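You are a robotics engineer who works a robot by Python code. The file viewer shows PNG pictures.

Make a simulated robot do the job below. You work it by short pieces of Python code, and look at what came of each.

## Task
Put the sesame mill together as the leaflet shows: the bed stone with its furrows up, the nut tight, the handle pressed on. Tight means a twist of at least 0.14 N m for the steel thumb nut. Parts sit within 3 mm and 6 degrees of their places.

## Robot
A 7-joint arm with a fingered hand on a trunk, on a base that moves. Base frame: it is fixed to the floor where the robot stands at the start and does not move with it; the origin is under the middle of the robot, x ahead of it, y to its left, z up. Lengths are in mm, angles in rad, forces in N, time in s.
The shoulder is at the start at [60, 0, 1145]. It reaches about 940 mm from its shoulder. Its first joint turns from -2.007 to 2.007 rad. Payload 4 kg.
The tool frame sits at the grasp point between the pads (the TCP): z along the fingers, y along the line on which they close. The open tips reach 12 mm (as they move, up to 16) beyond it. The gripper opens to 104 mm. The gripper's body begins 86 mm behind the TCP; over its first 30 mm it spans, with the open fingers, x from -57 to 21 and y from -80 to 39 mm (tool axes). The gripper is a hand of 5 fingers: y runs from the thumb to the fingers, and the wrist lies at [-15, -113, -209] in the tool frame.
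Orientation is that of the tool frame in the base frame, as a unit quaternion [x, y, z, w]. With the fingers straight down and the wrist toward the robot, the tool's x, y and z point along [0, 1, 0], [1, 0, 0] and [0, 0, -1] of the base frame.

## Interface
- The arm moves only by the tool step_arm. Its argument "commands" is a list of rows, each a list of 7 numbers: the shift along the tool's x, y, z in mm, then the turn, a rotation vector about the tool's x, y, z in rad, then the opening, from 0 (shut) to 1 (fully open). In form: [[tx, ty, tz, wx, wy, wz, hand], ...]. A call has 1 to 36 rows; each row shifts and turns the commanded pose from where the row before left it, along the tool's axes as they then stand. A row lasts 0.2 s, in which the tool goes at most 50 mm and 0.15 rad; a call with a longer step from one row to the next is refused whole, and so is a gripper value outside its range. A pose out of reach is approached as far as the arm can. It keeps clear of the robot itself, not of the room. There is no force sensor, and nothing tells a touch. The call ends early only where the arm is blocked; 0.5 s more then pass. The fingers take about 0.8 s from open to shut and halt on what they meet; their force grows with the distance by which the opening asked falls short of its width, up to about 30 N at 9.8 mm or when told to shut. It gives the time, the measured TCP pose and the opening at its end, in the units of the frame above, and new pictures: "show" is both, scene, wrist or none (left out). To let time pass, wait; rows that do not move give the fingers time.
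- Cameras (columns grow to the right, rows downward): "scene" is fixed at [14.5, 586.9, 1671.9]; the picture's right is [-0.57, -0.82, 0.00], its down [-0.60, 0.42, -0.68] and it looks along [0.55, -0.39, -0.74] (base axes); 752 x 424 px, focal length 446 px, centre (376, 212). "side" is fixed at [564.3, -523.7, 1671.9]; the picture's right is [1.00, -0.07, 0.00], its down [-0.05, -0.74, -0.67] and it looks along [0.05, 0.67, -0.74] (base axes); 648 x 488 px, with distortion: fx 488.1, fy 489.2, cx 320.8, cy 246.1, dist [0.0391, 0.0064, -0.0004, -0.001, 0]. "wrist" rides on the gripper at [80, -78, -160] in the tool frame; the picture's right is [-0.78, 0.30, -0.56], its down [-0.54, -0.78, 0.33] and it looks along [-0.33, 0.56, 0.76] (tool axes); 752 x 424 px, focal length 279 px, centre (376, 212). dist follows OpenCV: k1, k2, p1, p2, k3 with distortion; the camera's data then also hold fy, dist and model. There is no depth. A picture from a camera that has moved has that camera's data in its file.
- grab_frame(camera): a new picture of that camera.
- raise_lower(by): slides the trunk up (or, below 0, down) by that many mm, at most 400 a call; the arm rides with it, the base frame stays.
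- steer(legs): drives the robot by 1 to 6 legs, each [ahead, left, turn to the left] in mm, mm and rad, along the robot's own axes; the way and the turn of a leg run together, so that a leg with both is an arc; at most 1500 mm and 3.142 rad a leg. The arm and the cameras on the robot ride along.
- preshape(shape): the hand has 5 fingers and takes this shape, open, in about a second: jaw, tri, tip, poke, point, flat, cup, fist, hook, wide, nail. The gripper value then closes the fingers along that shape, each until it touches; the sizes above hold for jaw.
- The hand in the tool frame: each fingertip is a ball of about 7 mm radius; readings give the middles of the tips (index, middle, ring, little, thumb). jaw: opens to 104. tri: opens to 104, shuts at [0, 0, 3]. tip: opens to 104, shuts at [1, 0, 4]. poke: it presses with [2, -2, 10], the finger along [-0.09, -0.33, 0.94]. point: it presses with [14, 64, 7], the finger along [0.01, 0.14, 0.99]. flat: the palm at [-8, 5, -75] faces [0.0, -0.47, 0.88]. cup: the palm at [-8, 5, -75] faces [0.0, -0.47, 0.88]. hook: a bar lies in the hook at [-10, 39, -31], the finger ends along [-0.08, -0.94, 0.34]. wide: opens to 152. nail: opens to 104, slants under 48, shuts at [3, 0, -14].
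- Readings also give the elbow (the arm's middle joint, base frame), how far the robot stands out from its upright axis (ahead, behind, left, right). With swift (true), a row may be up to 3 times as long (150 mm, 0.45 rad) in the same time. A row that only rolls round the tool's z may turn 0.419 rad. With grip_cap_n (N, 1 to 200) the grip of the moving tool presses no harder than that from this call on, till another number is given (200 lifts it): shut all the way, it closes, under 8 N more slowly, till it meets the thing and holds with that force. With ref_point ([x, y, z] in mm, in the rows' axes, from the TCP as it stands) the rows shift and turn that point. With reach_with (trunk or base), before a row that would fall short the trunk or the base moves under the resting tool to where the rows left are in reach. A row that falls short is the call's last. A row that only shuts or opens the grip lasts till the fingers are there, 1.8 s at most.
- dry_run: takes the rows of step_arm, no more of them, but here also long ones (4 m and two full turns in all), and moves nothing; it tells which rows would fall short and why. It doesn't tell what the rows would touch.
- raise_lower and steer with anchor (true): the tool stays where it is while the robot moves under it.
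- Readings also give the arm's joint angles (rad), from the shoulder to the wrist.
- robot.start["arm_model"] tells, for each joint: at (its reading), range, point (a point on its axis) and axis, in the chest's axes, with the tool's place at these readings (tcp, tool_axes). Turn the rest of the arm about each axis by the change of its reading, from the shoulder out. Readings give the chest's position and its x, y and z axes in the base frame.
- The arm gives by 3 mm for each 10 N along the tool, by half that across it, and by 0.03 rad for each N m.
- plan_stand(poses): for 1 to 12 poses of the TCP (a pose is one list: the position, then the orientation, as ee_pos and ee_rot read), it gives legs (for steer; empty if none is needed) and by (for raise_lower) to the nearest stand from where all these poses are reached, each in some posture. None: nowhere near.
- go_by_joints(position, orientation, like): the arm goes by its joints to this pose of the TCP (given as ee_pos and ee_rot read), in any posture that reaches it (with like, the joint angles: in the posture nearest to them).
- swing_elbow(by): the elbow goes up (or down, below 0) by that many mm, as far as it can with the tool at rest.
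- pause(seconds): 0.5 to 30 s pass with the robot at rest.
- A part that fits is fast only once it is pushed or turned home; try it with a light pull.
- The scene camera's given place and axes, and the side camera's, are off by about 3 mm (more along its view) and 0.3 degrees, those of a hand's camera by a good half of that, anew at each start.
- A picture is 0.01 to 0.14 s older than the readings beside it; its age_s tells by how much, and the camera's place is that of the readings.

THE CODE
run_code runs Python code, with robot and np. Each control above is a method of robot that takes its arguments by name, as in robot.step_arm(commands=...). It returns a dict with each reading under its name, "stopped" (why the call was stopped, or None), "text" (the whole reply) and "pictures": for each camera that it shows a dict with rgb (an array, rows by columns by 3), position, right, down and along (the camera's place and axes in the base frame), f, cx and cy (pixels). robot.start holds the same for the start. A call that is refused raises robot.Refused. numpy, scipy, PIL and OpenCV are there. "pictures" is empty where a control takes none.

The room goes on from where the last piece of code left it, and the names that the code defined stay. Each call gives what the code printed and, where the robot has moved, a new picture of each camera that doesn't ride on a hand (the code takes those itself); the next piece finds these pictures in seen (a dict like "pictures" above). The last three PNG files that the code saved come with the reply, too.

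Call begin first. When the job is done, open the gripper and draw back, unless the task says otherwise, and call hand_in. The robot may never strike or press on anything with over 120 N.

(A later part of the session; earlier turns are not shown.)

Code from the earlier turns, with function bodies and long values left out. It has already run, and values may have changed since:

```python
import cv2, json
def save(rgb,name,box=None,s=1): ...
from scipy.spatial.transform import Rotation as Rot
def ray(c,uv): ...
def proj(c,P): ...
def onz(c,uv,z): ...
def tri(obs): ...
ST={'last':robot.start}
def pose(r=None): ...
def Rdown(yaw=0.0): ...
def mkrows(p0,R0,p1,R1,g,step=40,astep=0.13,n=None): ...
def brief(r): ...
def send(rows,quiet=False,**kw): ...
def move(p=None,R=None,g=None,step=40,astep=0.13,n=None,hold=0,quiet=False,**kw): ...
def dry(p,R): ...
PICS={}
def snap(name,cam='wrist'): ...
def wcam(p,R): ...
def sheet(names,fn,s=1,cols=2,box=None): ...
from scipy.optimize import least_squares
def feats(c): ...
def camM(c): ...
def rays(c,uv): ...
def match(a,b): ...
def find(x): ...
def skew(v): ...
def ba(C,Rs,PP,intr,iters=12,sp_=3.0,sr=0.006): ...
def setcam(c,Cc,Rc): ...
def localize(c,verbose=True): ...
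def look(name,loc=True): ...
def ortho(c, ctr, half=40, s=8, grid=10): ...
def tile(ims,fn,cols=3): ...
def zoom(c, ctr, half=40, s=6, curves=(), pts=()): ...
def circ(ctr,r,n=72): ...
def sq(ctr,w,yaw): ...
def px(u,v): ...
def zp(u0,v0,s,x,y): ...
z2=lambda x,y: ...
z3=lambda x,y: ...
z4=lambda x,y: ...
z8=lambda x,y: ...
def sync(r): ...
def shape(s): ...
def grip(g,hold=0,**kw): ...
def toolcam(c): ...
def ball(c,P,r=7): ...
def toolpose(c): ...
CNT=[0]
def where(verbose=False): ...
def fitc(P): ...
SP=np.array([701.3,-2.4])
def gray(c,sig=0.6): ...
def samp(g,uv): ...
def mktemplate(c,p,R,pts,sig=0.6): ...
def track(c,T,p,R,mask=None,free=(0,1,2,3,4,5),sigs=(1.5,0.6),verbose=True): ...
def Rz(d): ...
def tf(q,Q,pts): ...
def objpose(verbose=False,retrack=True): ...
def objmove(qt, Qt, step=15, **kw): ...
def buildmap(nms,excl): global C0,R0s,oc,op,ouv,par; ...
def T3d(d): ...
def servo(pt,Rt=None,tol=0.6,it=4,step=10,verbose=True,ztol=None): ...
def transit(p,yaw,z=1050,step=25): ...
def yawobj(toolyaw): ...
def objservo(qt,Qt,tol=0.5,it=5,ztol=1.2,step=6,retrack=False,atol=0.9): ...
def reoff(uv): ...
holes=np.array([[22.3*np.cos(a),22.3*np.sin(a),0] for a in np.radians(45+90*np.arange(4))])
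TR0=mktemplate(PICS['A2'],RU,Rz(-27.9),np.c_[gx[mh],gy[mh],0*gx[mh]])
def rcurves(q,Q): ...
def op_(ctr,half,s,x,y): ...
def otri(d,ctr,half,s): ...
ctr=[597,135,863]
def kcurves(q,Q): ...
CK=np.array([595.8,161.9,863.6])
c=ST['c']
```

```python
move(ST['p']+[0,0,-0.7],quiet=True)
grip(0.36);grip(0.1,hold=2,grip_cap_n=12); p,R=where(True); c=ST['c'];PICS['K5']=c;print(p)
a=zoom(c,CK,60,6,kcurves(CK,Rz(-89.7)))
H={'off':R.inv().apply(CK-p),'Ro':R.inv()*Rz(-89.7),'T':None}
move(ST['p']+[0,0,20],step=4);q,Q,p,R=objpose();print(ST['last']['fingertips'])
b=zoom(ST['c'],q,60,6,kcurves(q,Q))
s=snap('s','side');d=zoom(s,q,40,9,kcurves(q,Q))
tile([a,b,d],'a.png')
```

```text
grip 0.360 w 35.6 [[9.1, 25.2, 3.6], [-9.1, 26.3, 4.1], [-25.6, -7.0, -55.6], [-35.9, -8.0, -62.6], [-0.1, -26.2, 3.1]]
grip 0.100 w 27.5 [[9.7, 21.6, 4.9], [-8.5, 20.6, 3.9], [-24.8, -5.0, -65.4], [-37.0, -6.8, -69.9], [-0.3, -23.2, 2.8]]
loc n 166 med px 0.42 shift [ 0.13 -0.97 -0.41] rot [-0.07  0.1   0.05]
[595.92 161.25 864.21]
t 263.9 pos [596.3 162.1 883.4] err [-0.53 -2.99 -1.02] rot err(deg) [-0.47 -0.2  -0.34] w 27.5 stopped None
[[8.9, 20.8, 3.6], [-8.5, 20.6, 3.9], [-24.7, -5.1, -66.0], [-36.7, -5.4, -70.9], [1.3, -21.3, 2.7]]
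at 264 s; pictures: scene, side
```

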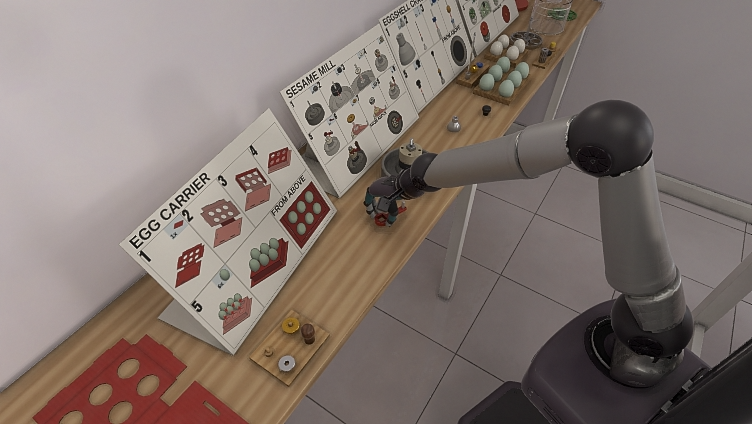

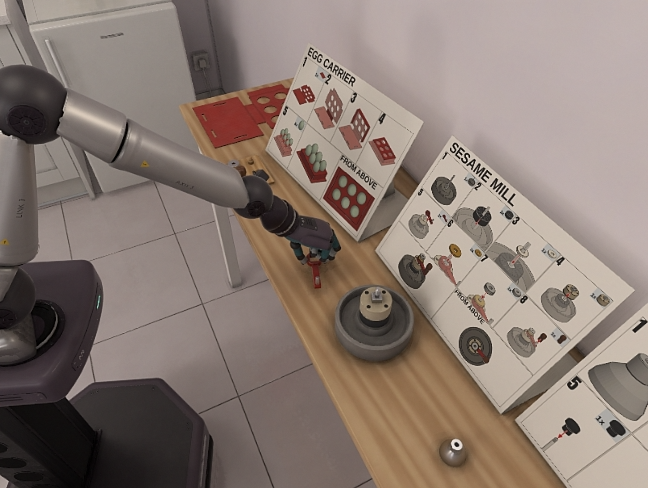

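View /workdir/runs/start0/a.png

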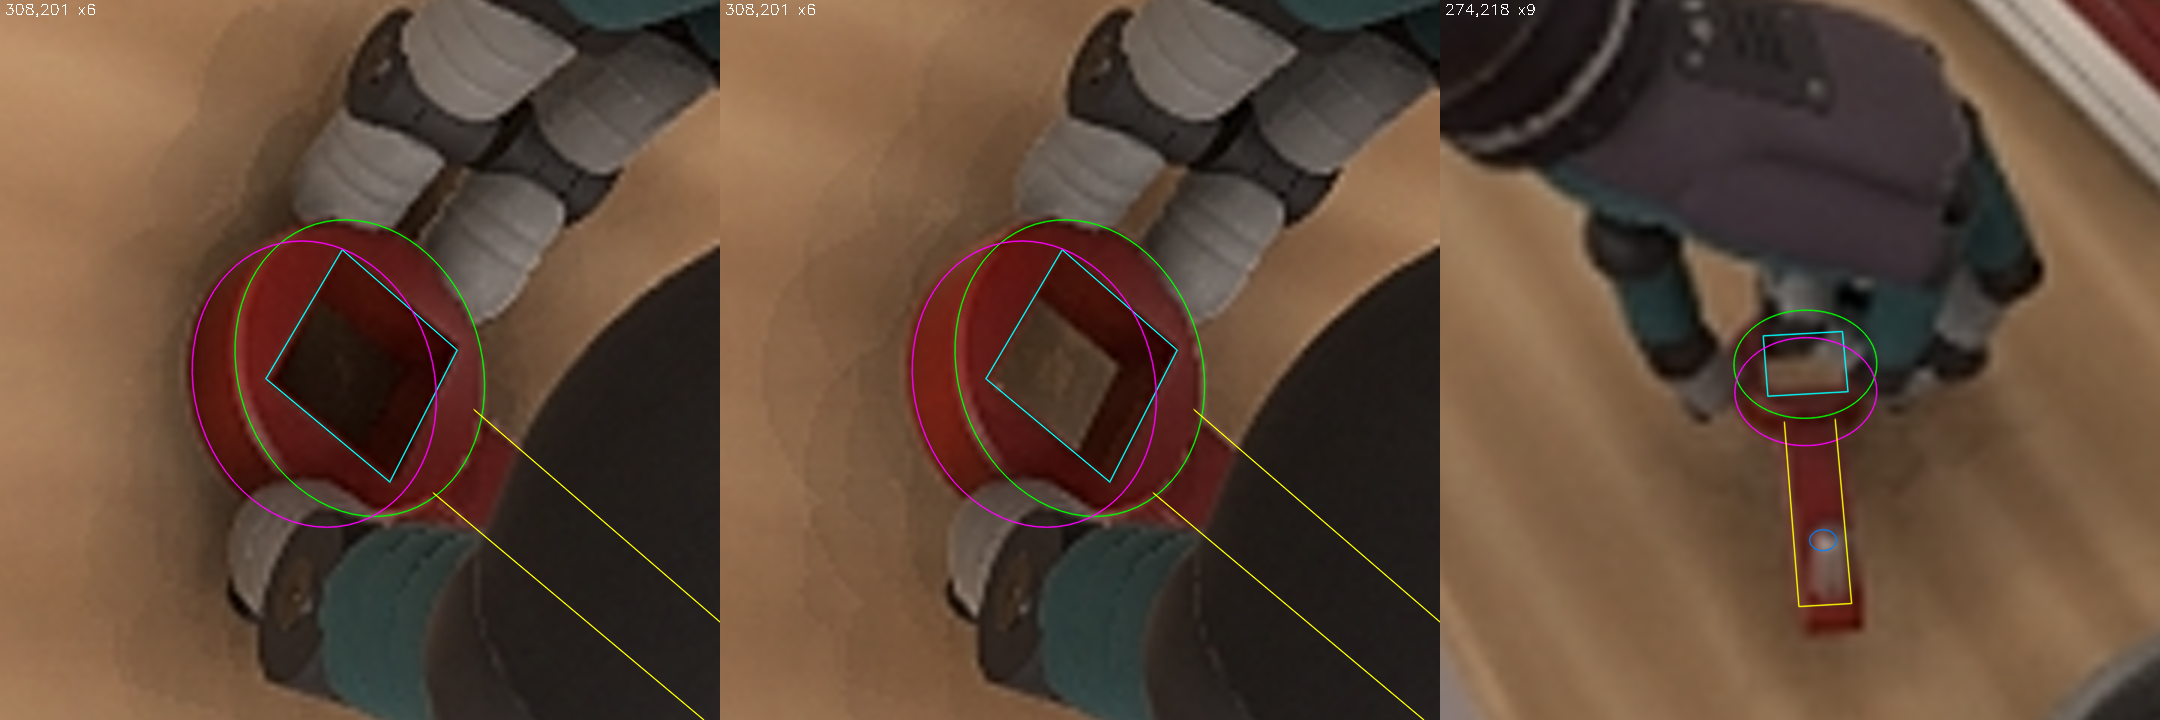

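```python
reoff(zp(308,201,6,1082.7-720,366.8)) if False else None
H['off']=H['off']+np.array([0.1,-0.15,0])
move([ST['p'][0],ST['p'][1],1040],step=12)
move([SP[0],SP[1],1040],Rdown(8),step=15)
where();objmove([*SP,1002],Rz(-92),step=8)
objservo([*SP,998],Rz(-92),tol=1)
move(ST['p']+[0,0,-26],step=5)
q,Q=objservo([*SP,971],Rz(-92),tol=0.4,it=6,atol=0.7);c=ST['c']
tile([zoom(c,q,60,7,kcurves(q,Q)[:2]+[sq([*SP,956],18,-2),circ([*SP,979],3)],[tf(np.array([*SP,946]),Rz(-2),h) for h in holes])],'a.png')
```

```text
t 267.0 pos [ 594.   162.6 1040.4] err [-2.83 -2.49  0.4 ] rot err(deg) [-0.47 -0.2  -0.34] w 25.9 stopped None
t 270.2 pos [ 699.6   -5.9 1042. ] err [-1.7 -3.5  2. ] rot err(deg) [-0.16 -0.01 -0.13] w 25.6 stopped None
t 271.6 pos [ 701.9   -4.5 1002.4] err [-2.54 -4.33  1.56] rot err(deg) [-0.34 -0.26 -0.2 ] w 25.9 stopped None
 obj [ 701.91   -4.   1001.96] e [-0.61  1.6  -3.96] [ 0.31 -0.06  0.08]
 obj [701.26  -2.4  997.41] e [ 0.04 -0.    0.59] [ 0.28 -0.05  0.11]
t 273.9 pos [701.9  -2.3 971.4] err [-1.93 -3.73  0.52] rot err(deg) [-0.34 -0.26 -0.2 ] w 25.9 stopped None
 obj [701.24  -2.27 971.05] e [ 0.06 -0.13 -0.05] [ 0.27 -0.05  0.1 ]
at 274 s; pictures: scene, side, a.png
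```

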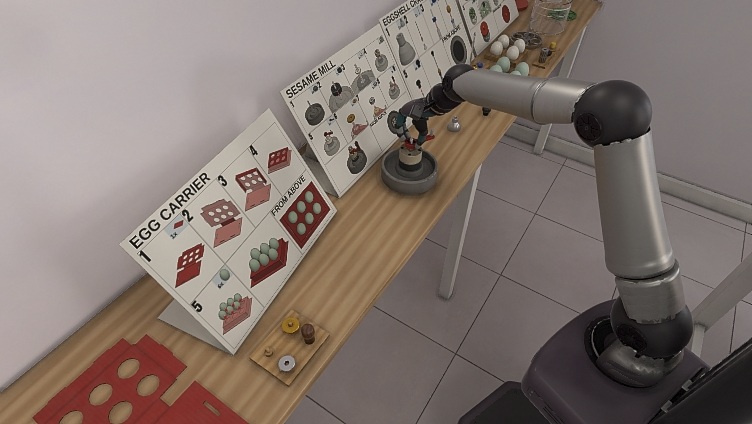

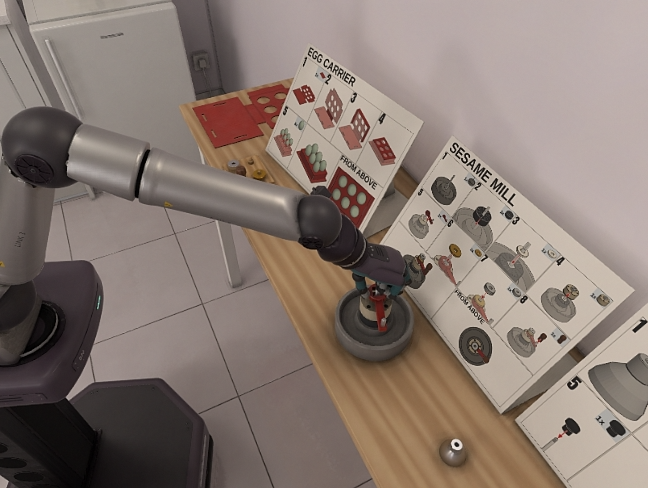

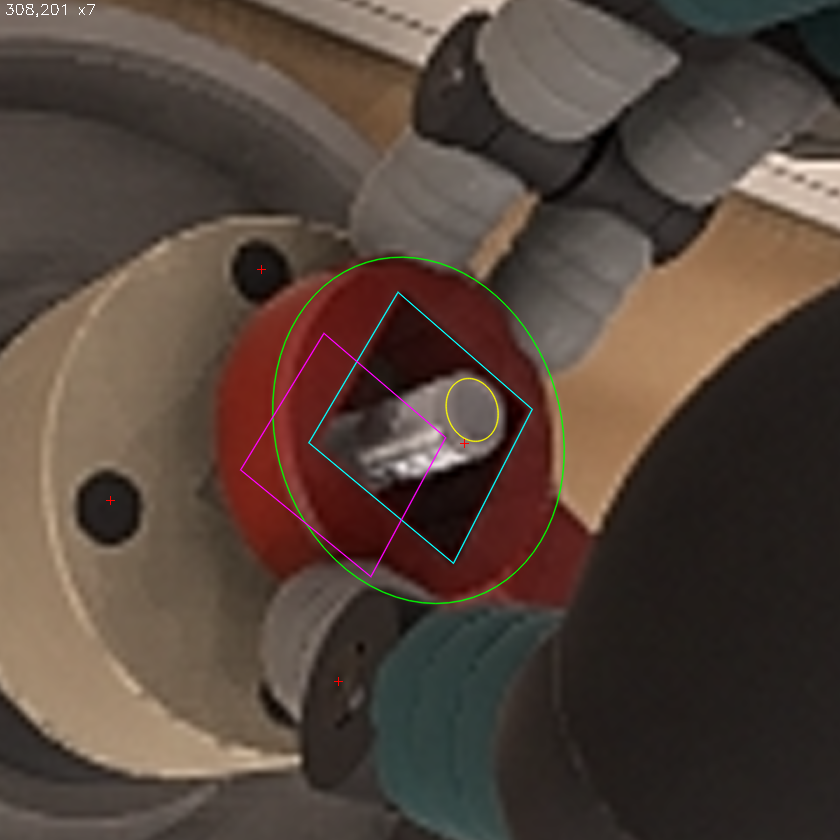

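```python
s=snap('s','side');s2=snap('s2','scene');where();c=ST['c']
tile([zoom(s,q,35,9,kcurves(q,Q)),zoom(s2,q,35,9,kcurves(q,Q)),zoom(c,q,40,9,kcurves(q,Q)[:2])],'a.png')
print(ST['last']['fingertips'])
```

```text
[[8.9, 20.8, 3.6], [-7.9, 20.9, 3.4], [-24.8, -3.6, -65.7], [-36.7, -5.4, -70.9], [0.1, -22.1, 2.9]]
at 274 s; pictures: none, as the robot has not moved
```

View /workdir/runs/start0/a.png

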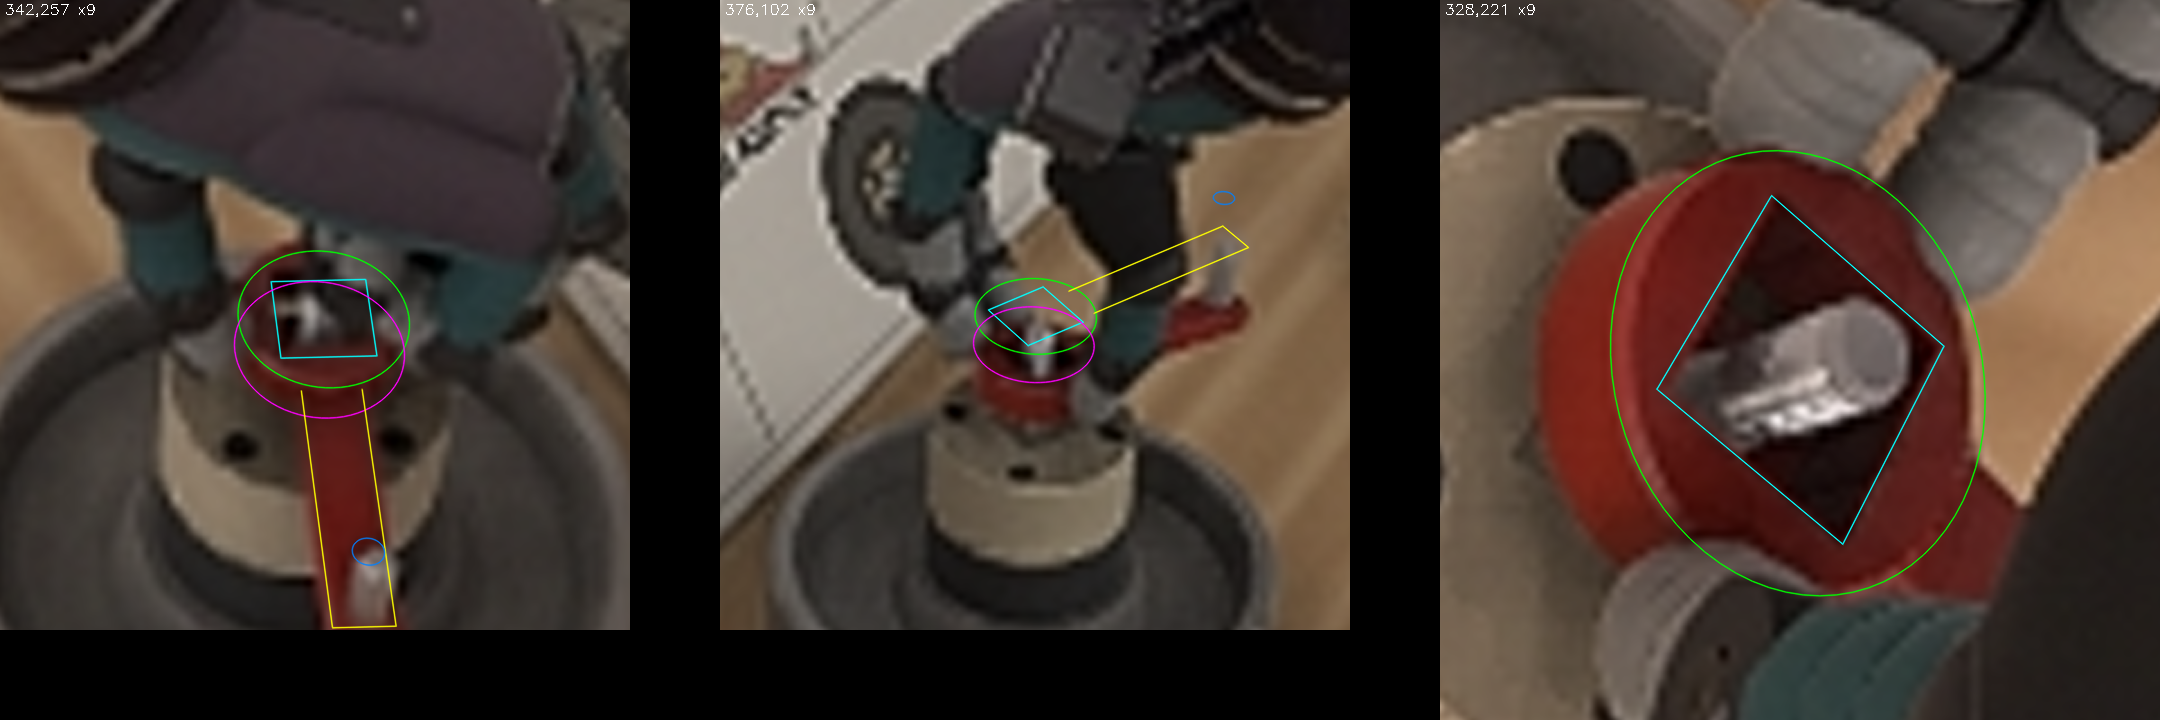

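```python
def fitk(c,q,Q,corners,bot,top,free=(0,1,2,3,4,5)):
    cor=sq([0,0,0],19,0)[:4];pc=proj(c,tf(q,Q,cor));idx=[np.argmin(np.linalg.norm(pc-u,axis=1)) for u in corners]
    cb=circ([0,0,-10.3],17.2,720);ct=circ([0,0,-.3],16.7,720)
    def full(x):
        y=np.zeros(6);y[list(free)]=x;return q+y[:3],Rot.from_rotvec(y[3:]*.03)*Q
    def f(x):
        a,A=full(x);r=list((proj(c,tf(a,A,cor[idx]))-corners).ravel())
        for pts,cu in((bot,cb),(top,ct)):
            pr=proj(c,tf(a,A,cu))
            for u in pts:
                k=np.argmin(np.linalg.norm(pr[:-1]-u,axis=1));t=pr[k+1]-pr[k];t/=np.linalg.norm(t);d=u-pr[k];r.append(t[0]*d[1]-t[1]*d[0])
        return np.r_[r,(a[2]-q[2])*0.5]
    s=least_squares(f,np.zeros(len(free)),diff_step=None,x_scale=1);a,A=full(s.x);print(a,A.as_euler('ZYX',degrees=True),s.fun.std());return a,A
Z=lambda l:np.array([zp(328,221,9,x-1440,y) for x,y in l])
q1,Q1=fitk(c,q,Q,Z([(1772,205),(1936,348),(1840,548),(1666,388)]),Z([(1536,370),(1560,260),(1625,195),(1555,470),(1610,545)]),Z([(1632,350),(1650,245),(1700,180),(1655,470),(1970,400)]))
tile([zoom(s,q,35,9,kcurves(q1,Q1)),zoom(s2,q,35,9,kcurves(q1,Q1)),zoom(c,q,40,9,kcurves(q1,Q1))],'a.png')
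```

```text
[700.94  -2.28 971.41] [-91.62   5.65  -2.86] 0.4724711860072521
at 274 s; pictures: none, as the robot has not moved
```

View /workdir/runs/start0/a.png

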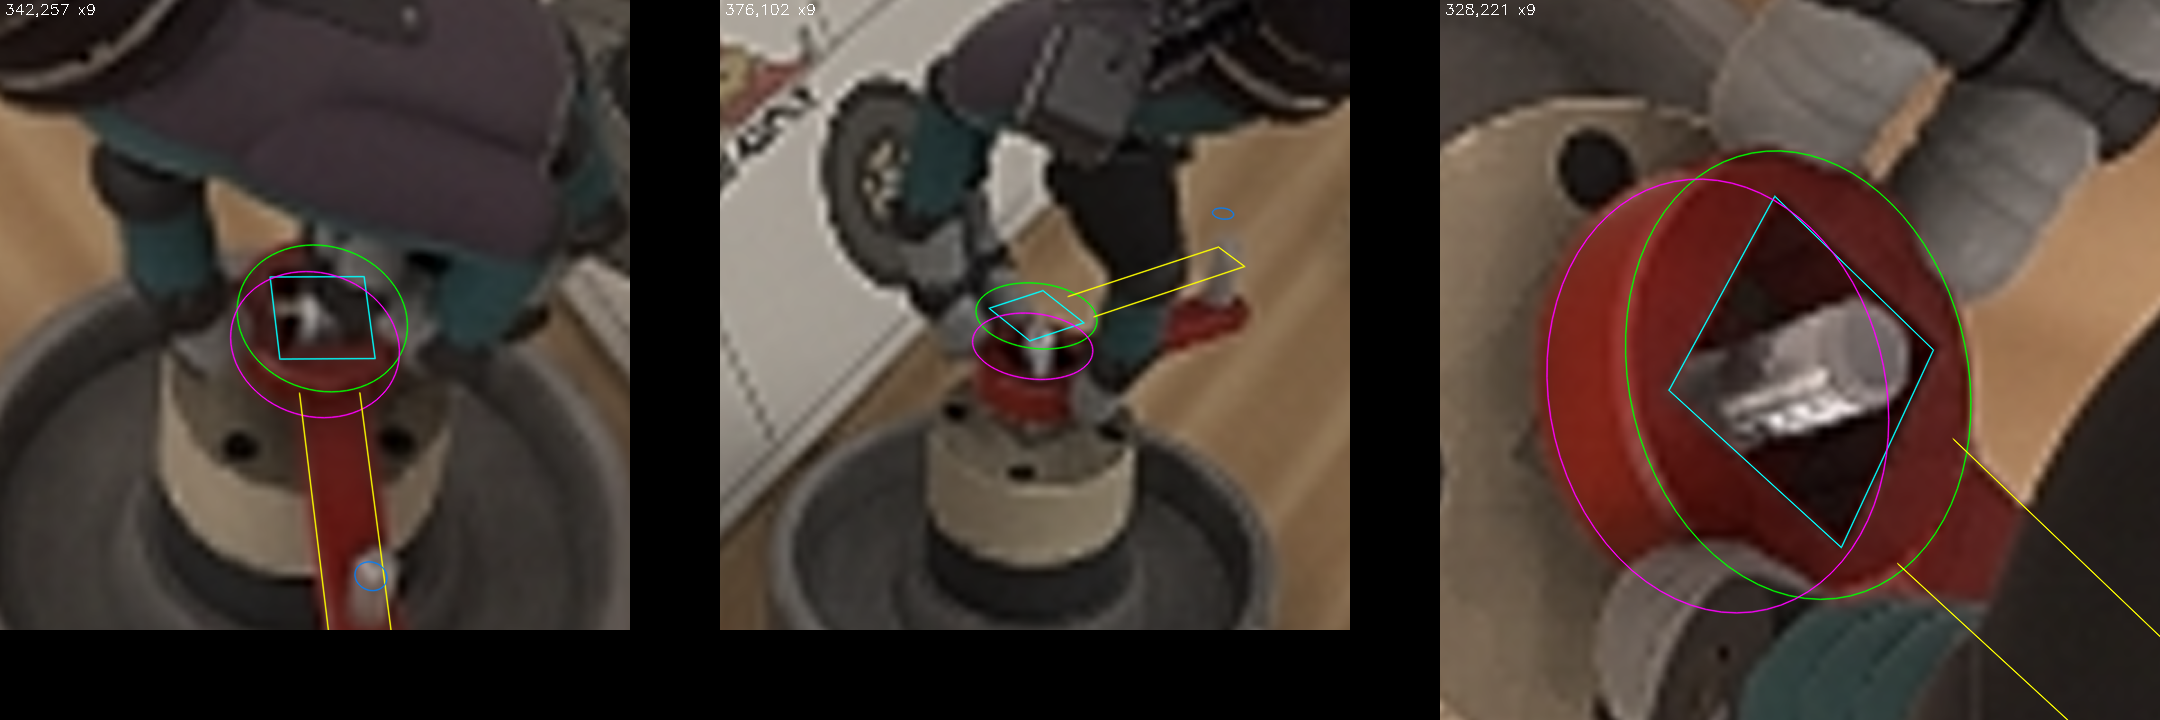

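```python
hw=tf(np.array([*SP,945.8]),Rz(-2),holes)
def zc(c,P,u0,v0,s_,dx=0): return (proj(c,P)-[u0,v0])*s_+(s_-1)/2+[dx,0]
print(zc(s,hw,342,257,9),zc(s2,hw,376,102,9,720))
print('spindle',zc(s,[*SP,979],342,257,9),zc(s2,[*SP,979],376,102,9,720))
for pit in [0,4,6,8,10]:
    A=Rot.from_euler('ZYX',[-91.8,pit,0],degrees=True)
    print(pit,'pin',zc(s,tf(q1,A,[66,0,17.3]),342,257,9),zc(s2,tf(q1,A,[66,0,17.3]),376,102,9,720),'end',zc(s2,tf(q1,A,[73,0,-3]),376,102,9,720))
```

```text
[[381.   329.49]
 [227.99 333.43]
 [243.18 460.06]
 [399.91 455.96]] [[ 953.19  375.95]
 [1018.01  435.39]
 [1107.95  396.44]
 [1042.4   338.19]]
spindle [[326.98 294.1 ]] [[1037.06  292.44]]
0 pin [[370.48 545.83]] [[1227.54  186.47]] end [[1240.22  236.61]]
4 pin [[368.85 564.73]] [[1228.93  198.73]] end [[1237.49  251.42]]
6 pin [[367.95 573.65]] [[1229.28  205.04]] end [[1235.77  258.91]]
8 pin [[366.99 582.21]] [[1229.39  211.46]] end [[1233.83  266.45]]
10 pin [[365.97 590.4 ]] [[1229.27  217.99]] end [[1231.65  274.02]]
at 274 s; pictures: none, as the robot has not moved
```

```python
Q1=Rot.from_euler('ZYX',[-91.7,7.7,-1],degrees=True)
p,R=toolpose(ST['c']);H['off']=R.inv().apply(q1-p);H['Ro']=R.inv()*Q1
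q,Q=objservo([*SP,971],Rz(-92),tol=0.5,it=4,atol=0.7,step=3);c=ST['c']
s=snap('s','side');s2=snap('s2','scene')
def shifted(c,d): c=dict(c);c['cx']+=d[0];c['cy']+=d[1];return c
OS=(-3/9,-15/9);OS2=(3/9,35/9)
def kcurves(q,Q): return [tf(q,Q,circ([0,0,0],17)),tf(q,Q,sq([0,0,0],19,0)),tf(q,Q,circ([0,0,-10.3],17.2)),tf(q,Q,np.array([[16,6,-3],[73,6,-3],[73,-6,-3],[16,-6,-3.]])),tf(q,Q,circ([66,0,17.3],3))]
def three(q,cu,fn='a.png',dq=(0,-20,0)):
    s=snap('s','side');s2=snap('s2','scene')
    tile([zoom(shifted(s,OS),q+dq,32,9,cu),zoom(shifted(s2,OS2),q+dq,32,9,cu),zoom(ST['c'],q,40,8,cu)],fn)
three(q,kcurves(q,Q))
```

```text
obj [700.94  -2.27 971.36] e [ 0.36 -0.13 -0.36] [-7.74 -0.74 -0.37]
 obj [700.13  -1.8  972.23] e [ 1.17 -0.6  -1.23] [ 0.11 -0.29  0.05]
 obj [701.53  -2.27 970.86] e [-0.23 -0.13  0.14] [ 0.16 -0.33  0.03]
at 275 s; pictures: scene, side, a.png
```

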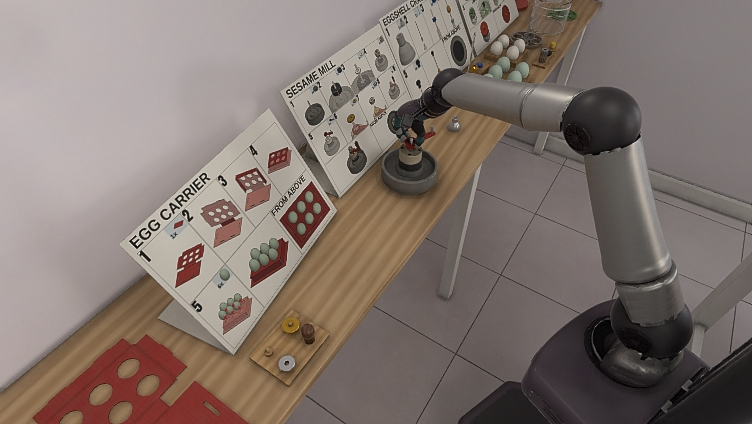

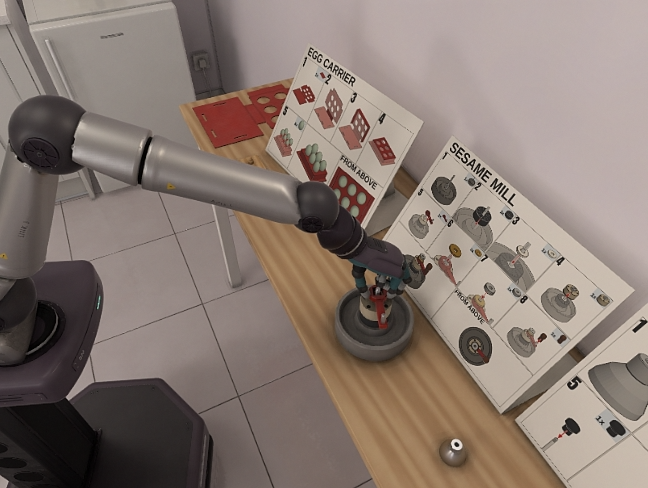

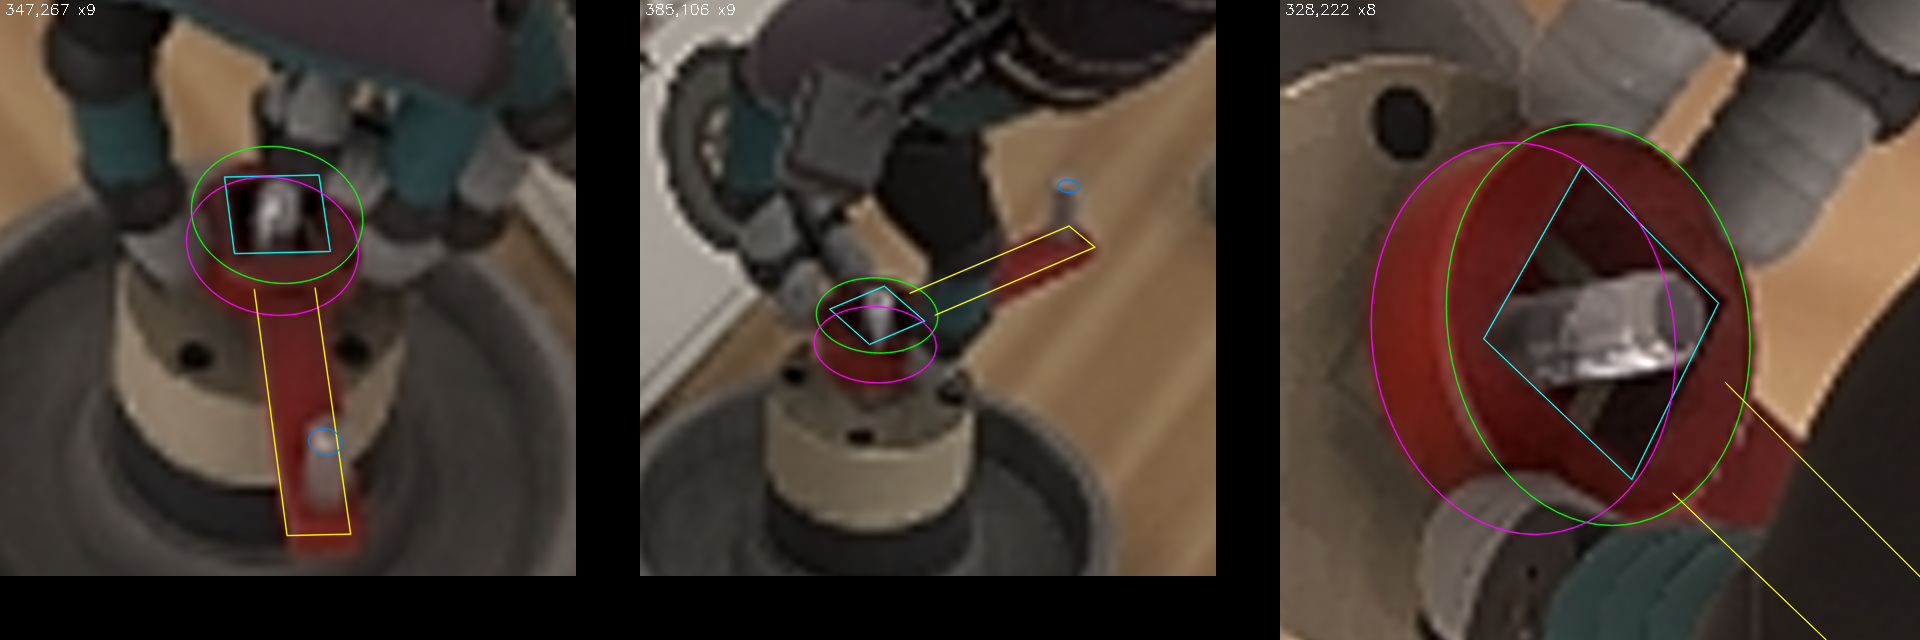

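```python
for dz in [-3,-3,-3,-3]:
    move(ST['p']+np.r_[0.4*(SP-q[:2]),dz],step=4,quiet=True)
    q,Q,p,R=objpose(); d=ST['p']-p; print(q,'   tool',p,'cmd-tool',d)
    if d[2]<-2.5: break
three(q,kcurves(q,Q))
```

```text
[701.8   -3.16 968.85]    tool [702.33  -3.83 969.26] cmd-tool [ 2.54  4.7  -2.5 ]
[701.61  -2.17 966.81]    tool [702.14  -2.84 967.22] cmd-tool [ 2.54  4.01 -3.46]
at 276 s; pictures: scene, side, a.png
```

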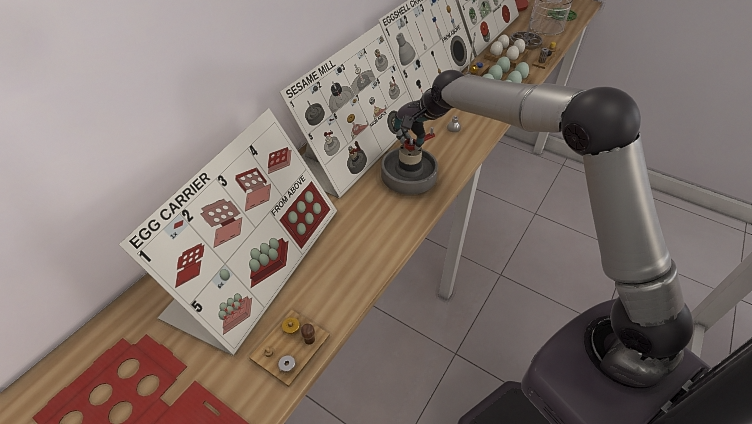

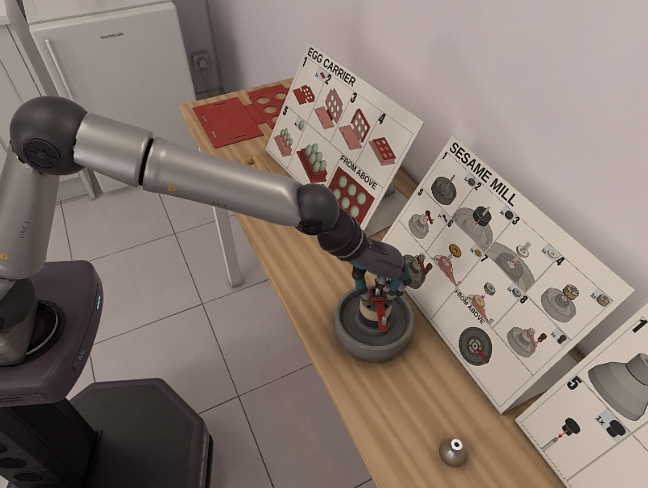

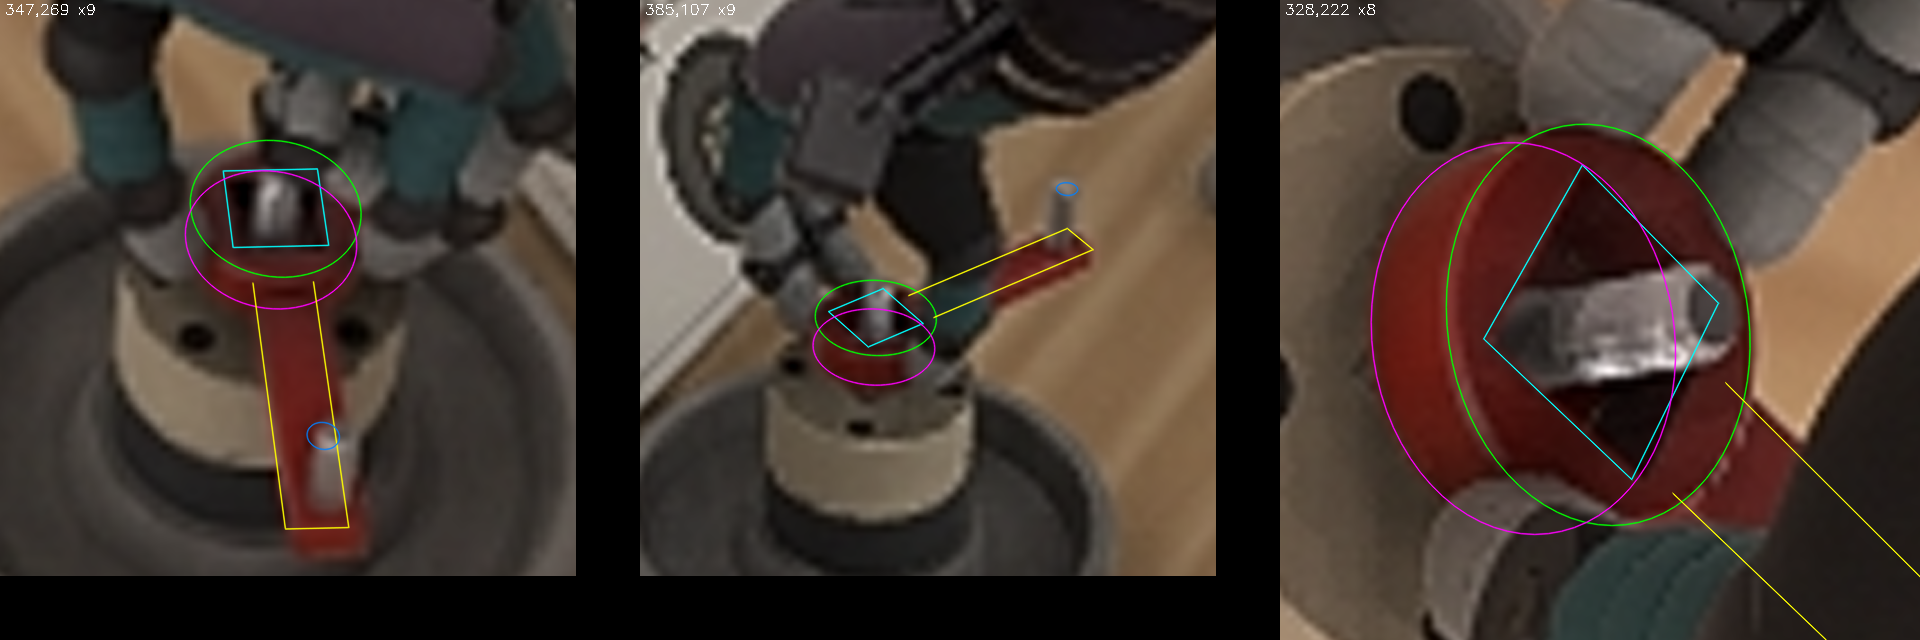

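```python
def bright(im,g=0.55): return (255*(im/255.)**g).astype(np.uint8)
ims=[]
for k in [2,1,0]:
    c=PICS['V%d'%(CNT[0]-k)];p,R=toolpose(c);qq,QQ=p+R.apply(H['off']),R*H['Ro'];print(c['cp']-p,c['tips'])
    ims.append(bright(zoom(c,qq,36,9,[tf(qq,QQ,sq([0,0,0],19,0)),sq([*SP,956],18,-2)],hw)))
tile(ims,'a.png')
```

```text
[ 2.9   3.85 -1.51] [[8.9, 20.8, 3.6], [-9.1, 20.6, 3.6], [-25.1, -3.6, -65.1], [-36.7, -5.4, -70.9], [0.1, -22.1, 2.9]]
[ 2.54  4.7  -2.5 ] [[8.9, 20.8, 3.6], [-9.1, 20.6, 3.6], [-25.1, -3.6, -65.1], [-36.7, -5.4, -70.9], [0.1, -22.1, 2.9]]
[ 2.54  4.01 -3.46] [[8.9, 20.8, 3.6], [-9.1, 20.6, 3.6], [-25.1, -3.6, -65.1], [-36.7, -5.4, -70.9], [0.1, -22.1, 2.9]]
at 276 s; pictures: a.png
```

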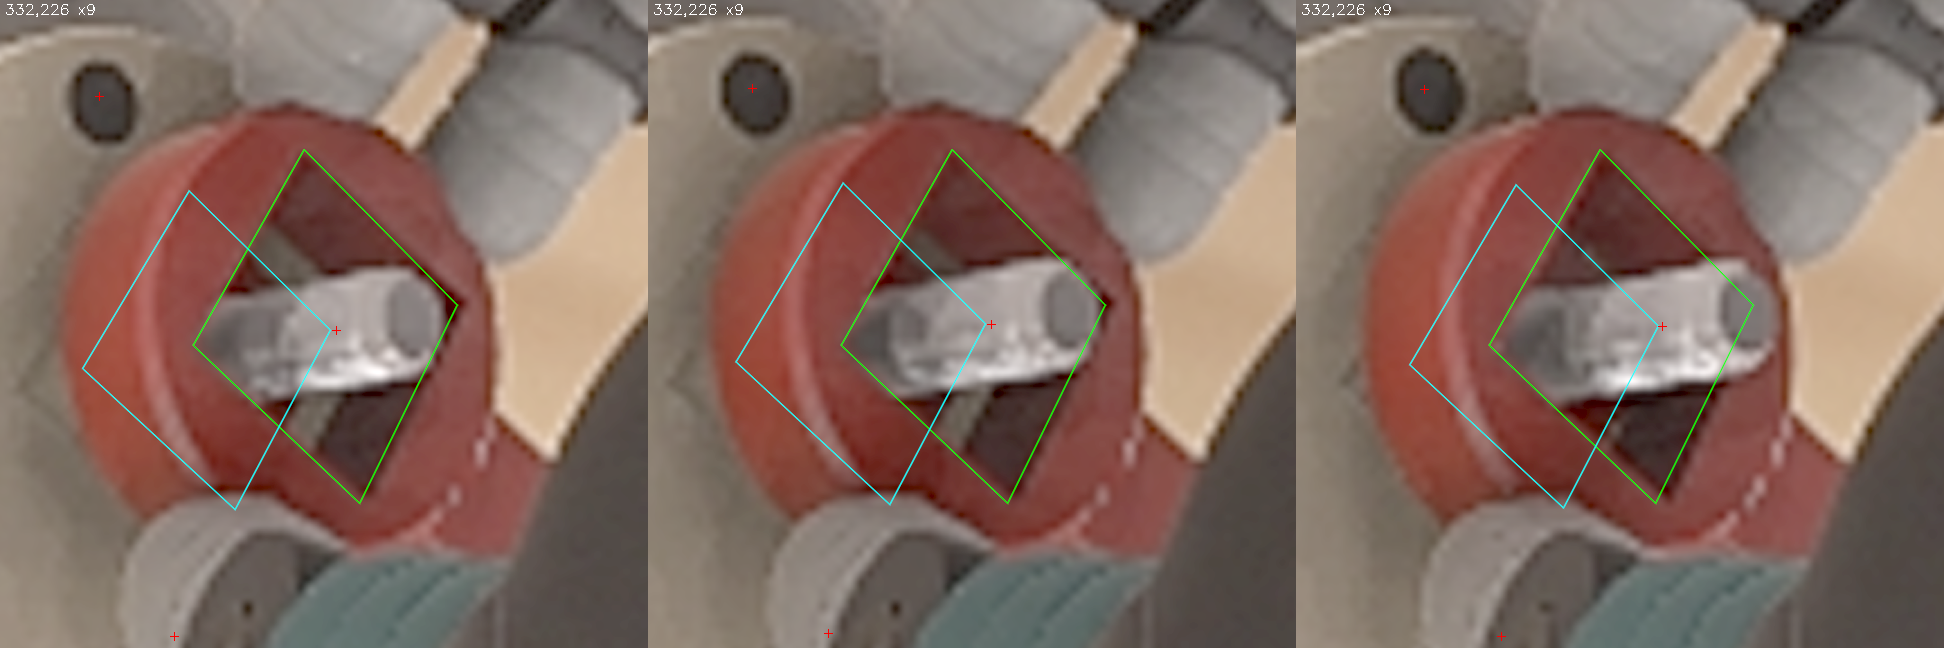

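View /workdir/runs/start0/a.png

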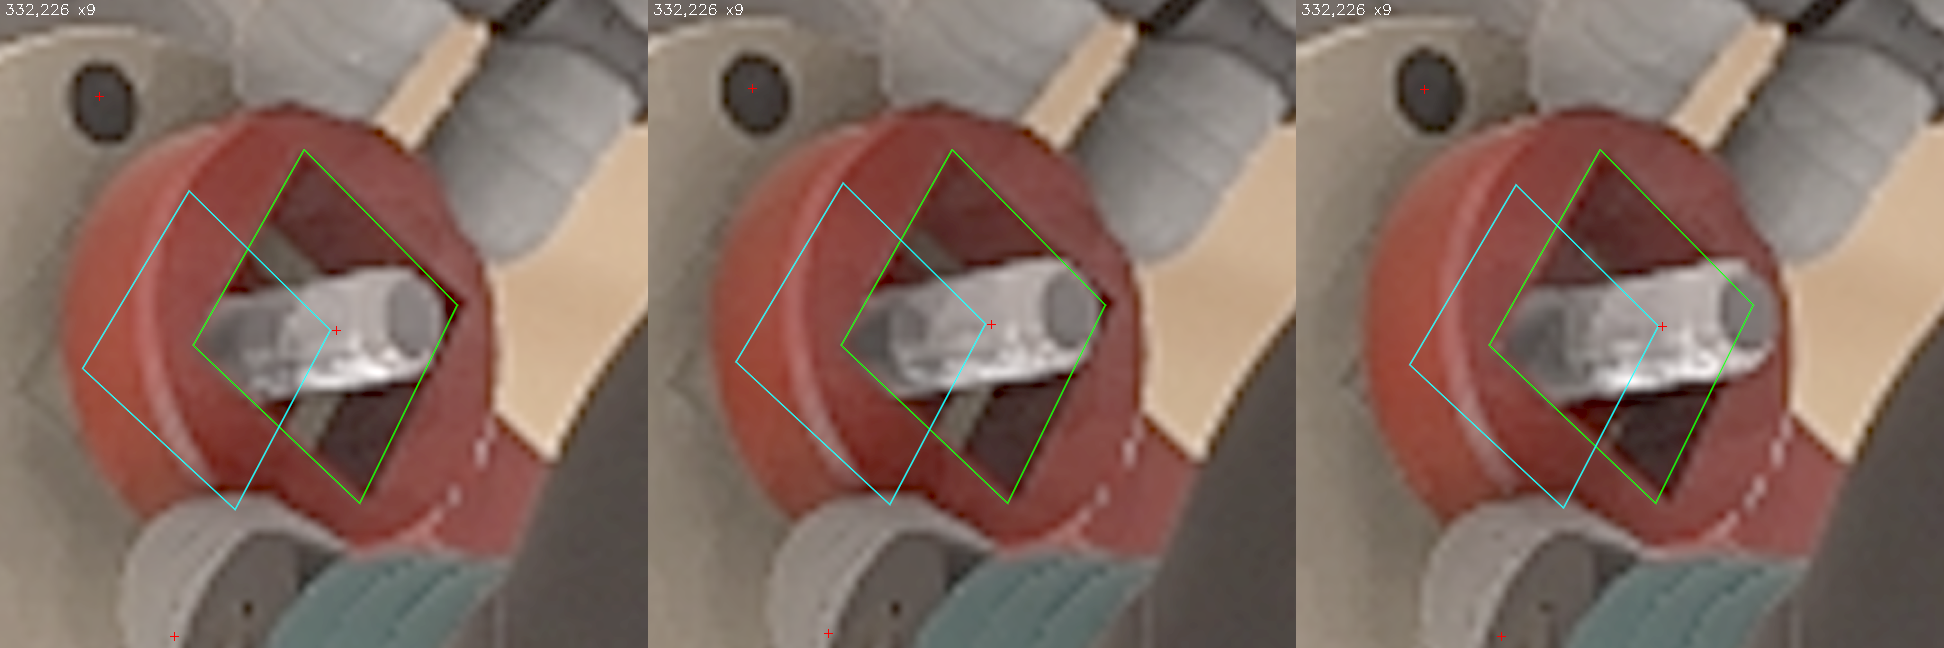

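```python
move(ST['p']+[-1.2,0,2],quiet=True)
ims=[]
def kview():
    q,Q,p,R=objpose(); d=ST['p']-p; print(q,'cmd-tool',d)
    ims.append(bright(zoom(ST['c'],q,36,8,[tf(q,Q,sq([0,0,0],19,0)),sq([*SP,956],18,-2)],hw))); return q,Q,d
q,Q,d=kview()
for dz in [-2.5,-2.5]:
    move(ST['p']+[0,0,dz],quiet=True); q,Q,d=kview()
tile(ims,'b.png')
three(q,kcurves(q,Q))
```

```text
[699.75  -1.78 967.13] cmd-tool [ 3.19  3.62 -1.78]
[700.32  -2.03 964.96] cmd-tool [ 2.62  3.87 -2.11]
[700.46  -2.58 961.71] cmd-tool [ 2.49  4.42 -1.36]
at 278 s; pictures: scene, side, b.png, a.png
```

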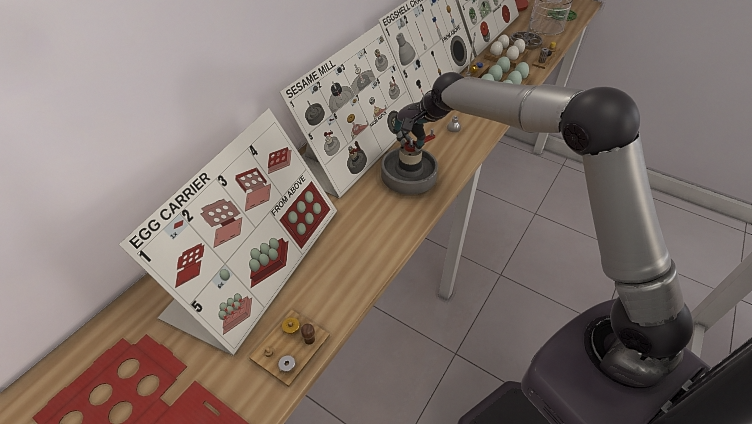

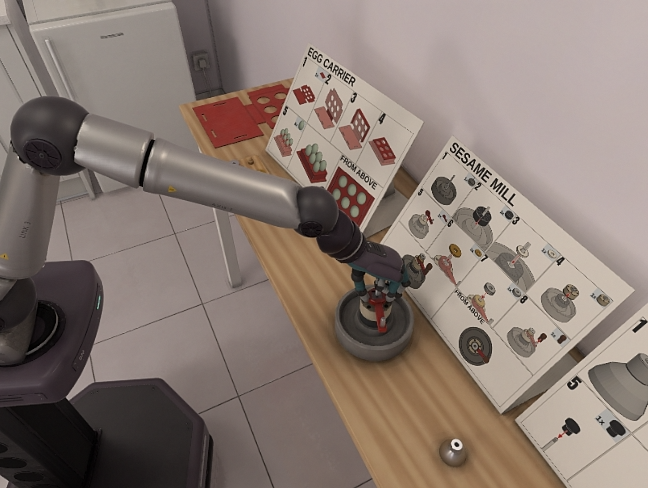

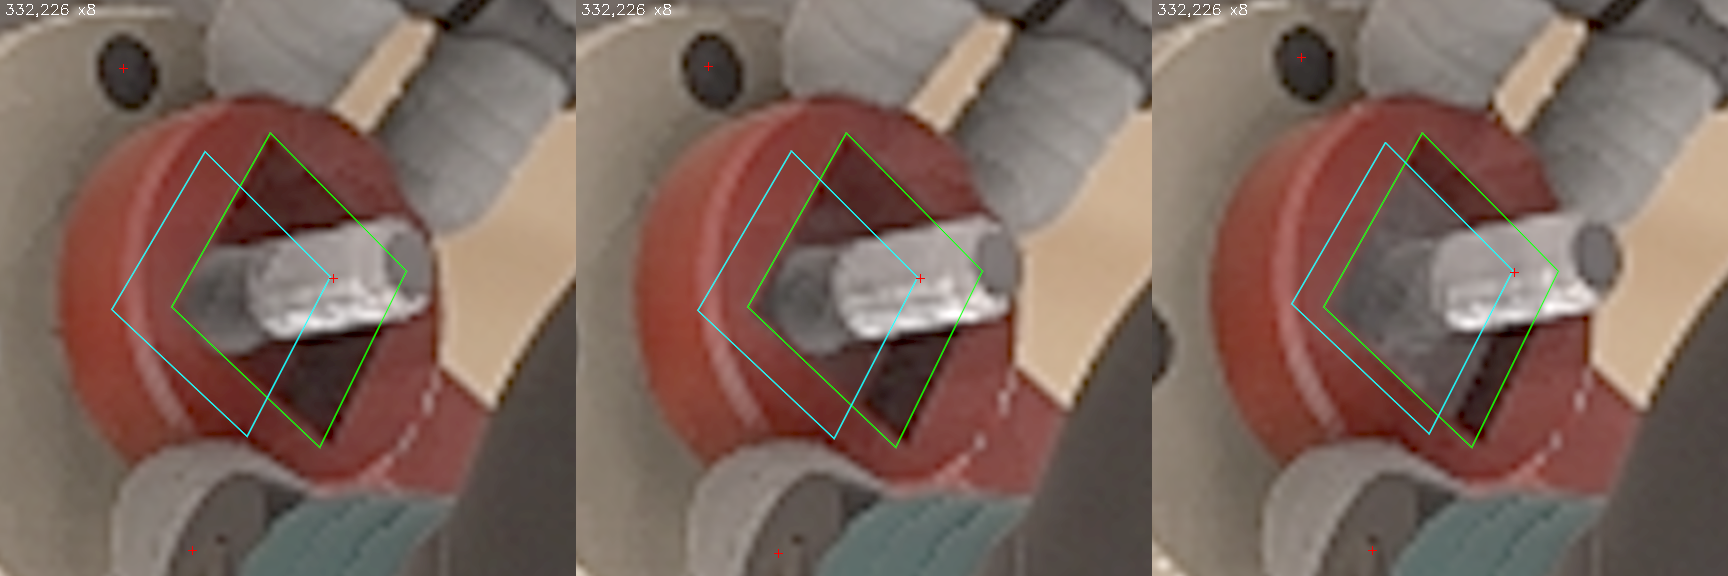

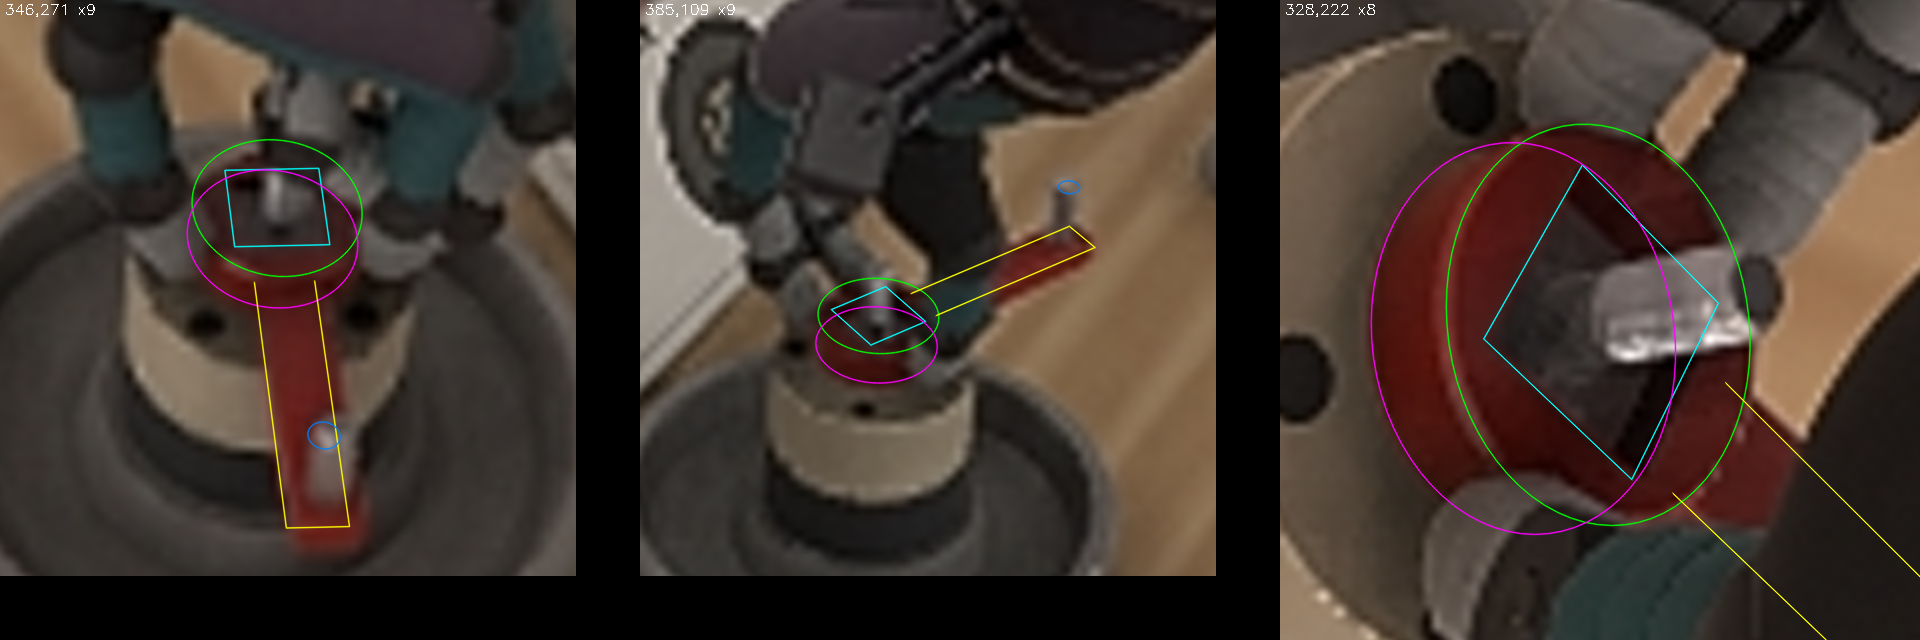

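```python
ims=[]
for dz in [-3,-2.5]:
    move(ST['p']+[0,0,dz],quiet=True); q,Q,d=kview()
move(ST['p']+[0,0,0.8],quiet=True)
grip(0.5,hold=1); kview()
tile(ims,'b.png')
move(ST['p']+[0,0,85],step=10)
move([690,-80,1050],Rdown(35),step=20); look('F1')
move([670,-90,1050],Rdown(-15),step=20); look('F2')
kq=np.array([*SP,956.3])
tile([zoom(PICS[n],kq+[0,-25,0],75,5,kcurves(kq,Rz(-92))) for n in ['F1','F2']],'a.png')
```

```text
[700.13  -2.14 959.51] cmd-tool [ 2.81  3.98 -2.16]
[700.2   -2.06 958.98] cmd-tool [ 2.75  3.9  -4.13]
grip 0.500 w 52.5 [[9.3, 33.8, 4.4], [-8.0, 33.7, 4.4], [-24.9, -7.2, -55.9], [-35.5, -8.0, -60.9], [0.0, -33.9, 3.7]]
[699.35  -2.76 956.53] cmd-tool [ 3.59  4.6  -0.88]
t 284.0 pos [ 701.1   -3.9 1042. ] err [-2.37 -5.07  0.94] rot err(deg) [-0.46  0.02 -0.31] w 52.3 stopped None
t 286.0 pos [ 685.6  -84.9 1051.8] err [-4.4 -4.9  1.8] rot err(deg) [-0.52 -0.25 -0.44] w 52.3 stopped None
loc n 348 med px 0.23 shift [-1.99  0.23  0.21] rot [-0.   -0.07  0.01]
t 288.0 pos [ 668.1  -92.8 1051. ] err [-1.9 -2.8  1. ] rot err(deg) [-0.27 -0.21 -0.27] w 52.3 stopped None
loc n 447 med px 0.22 shift [ 0.57 -0.03  0.95] rot [ 0.02  0.14 -0.06]
at 288 s; pictures: scene, side, b.png, a.png
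```

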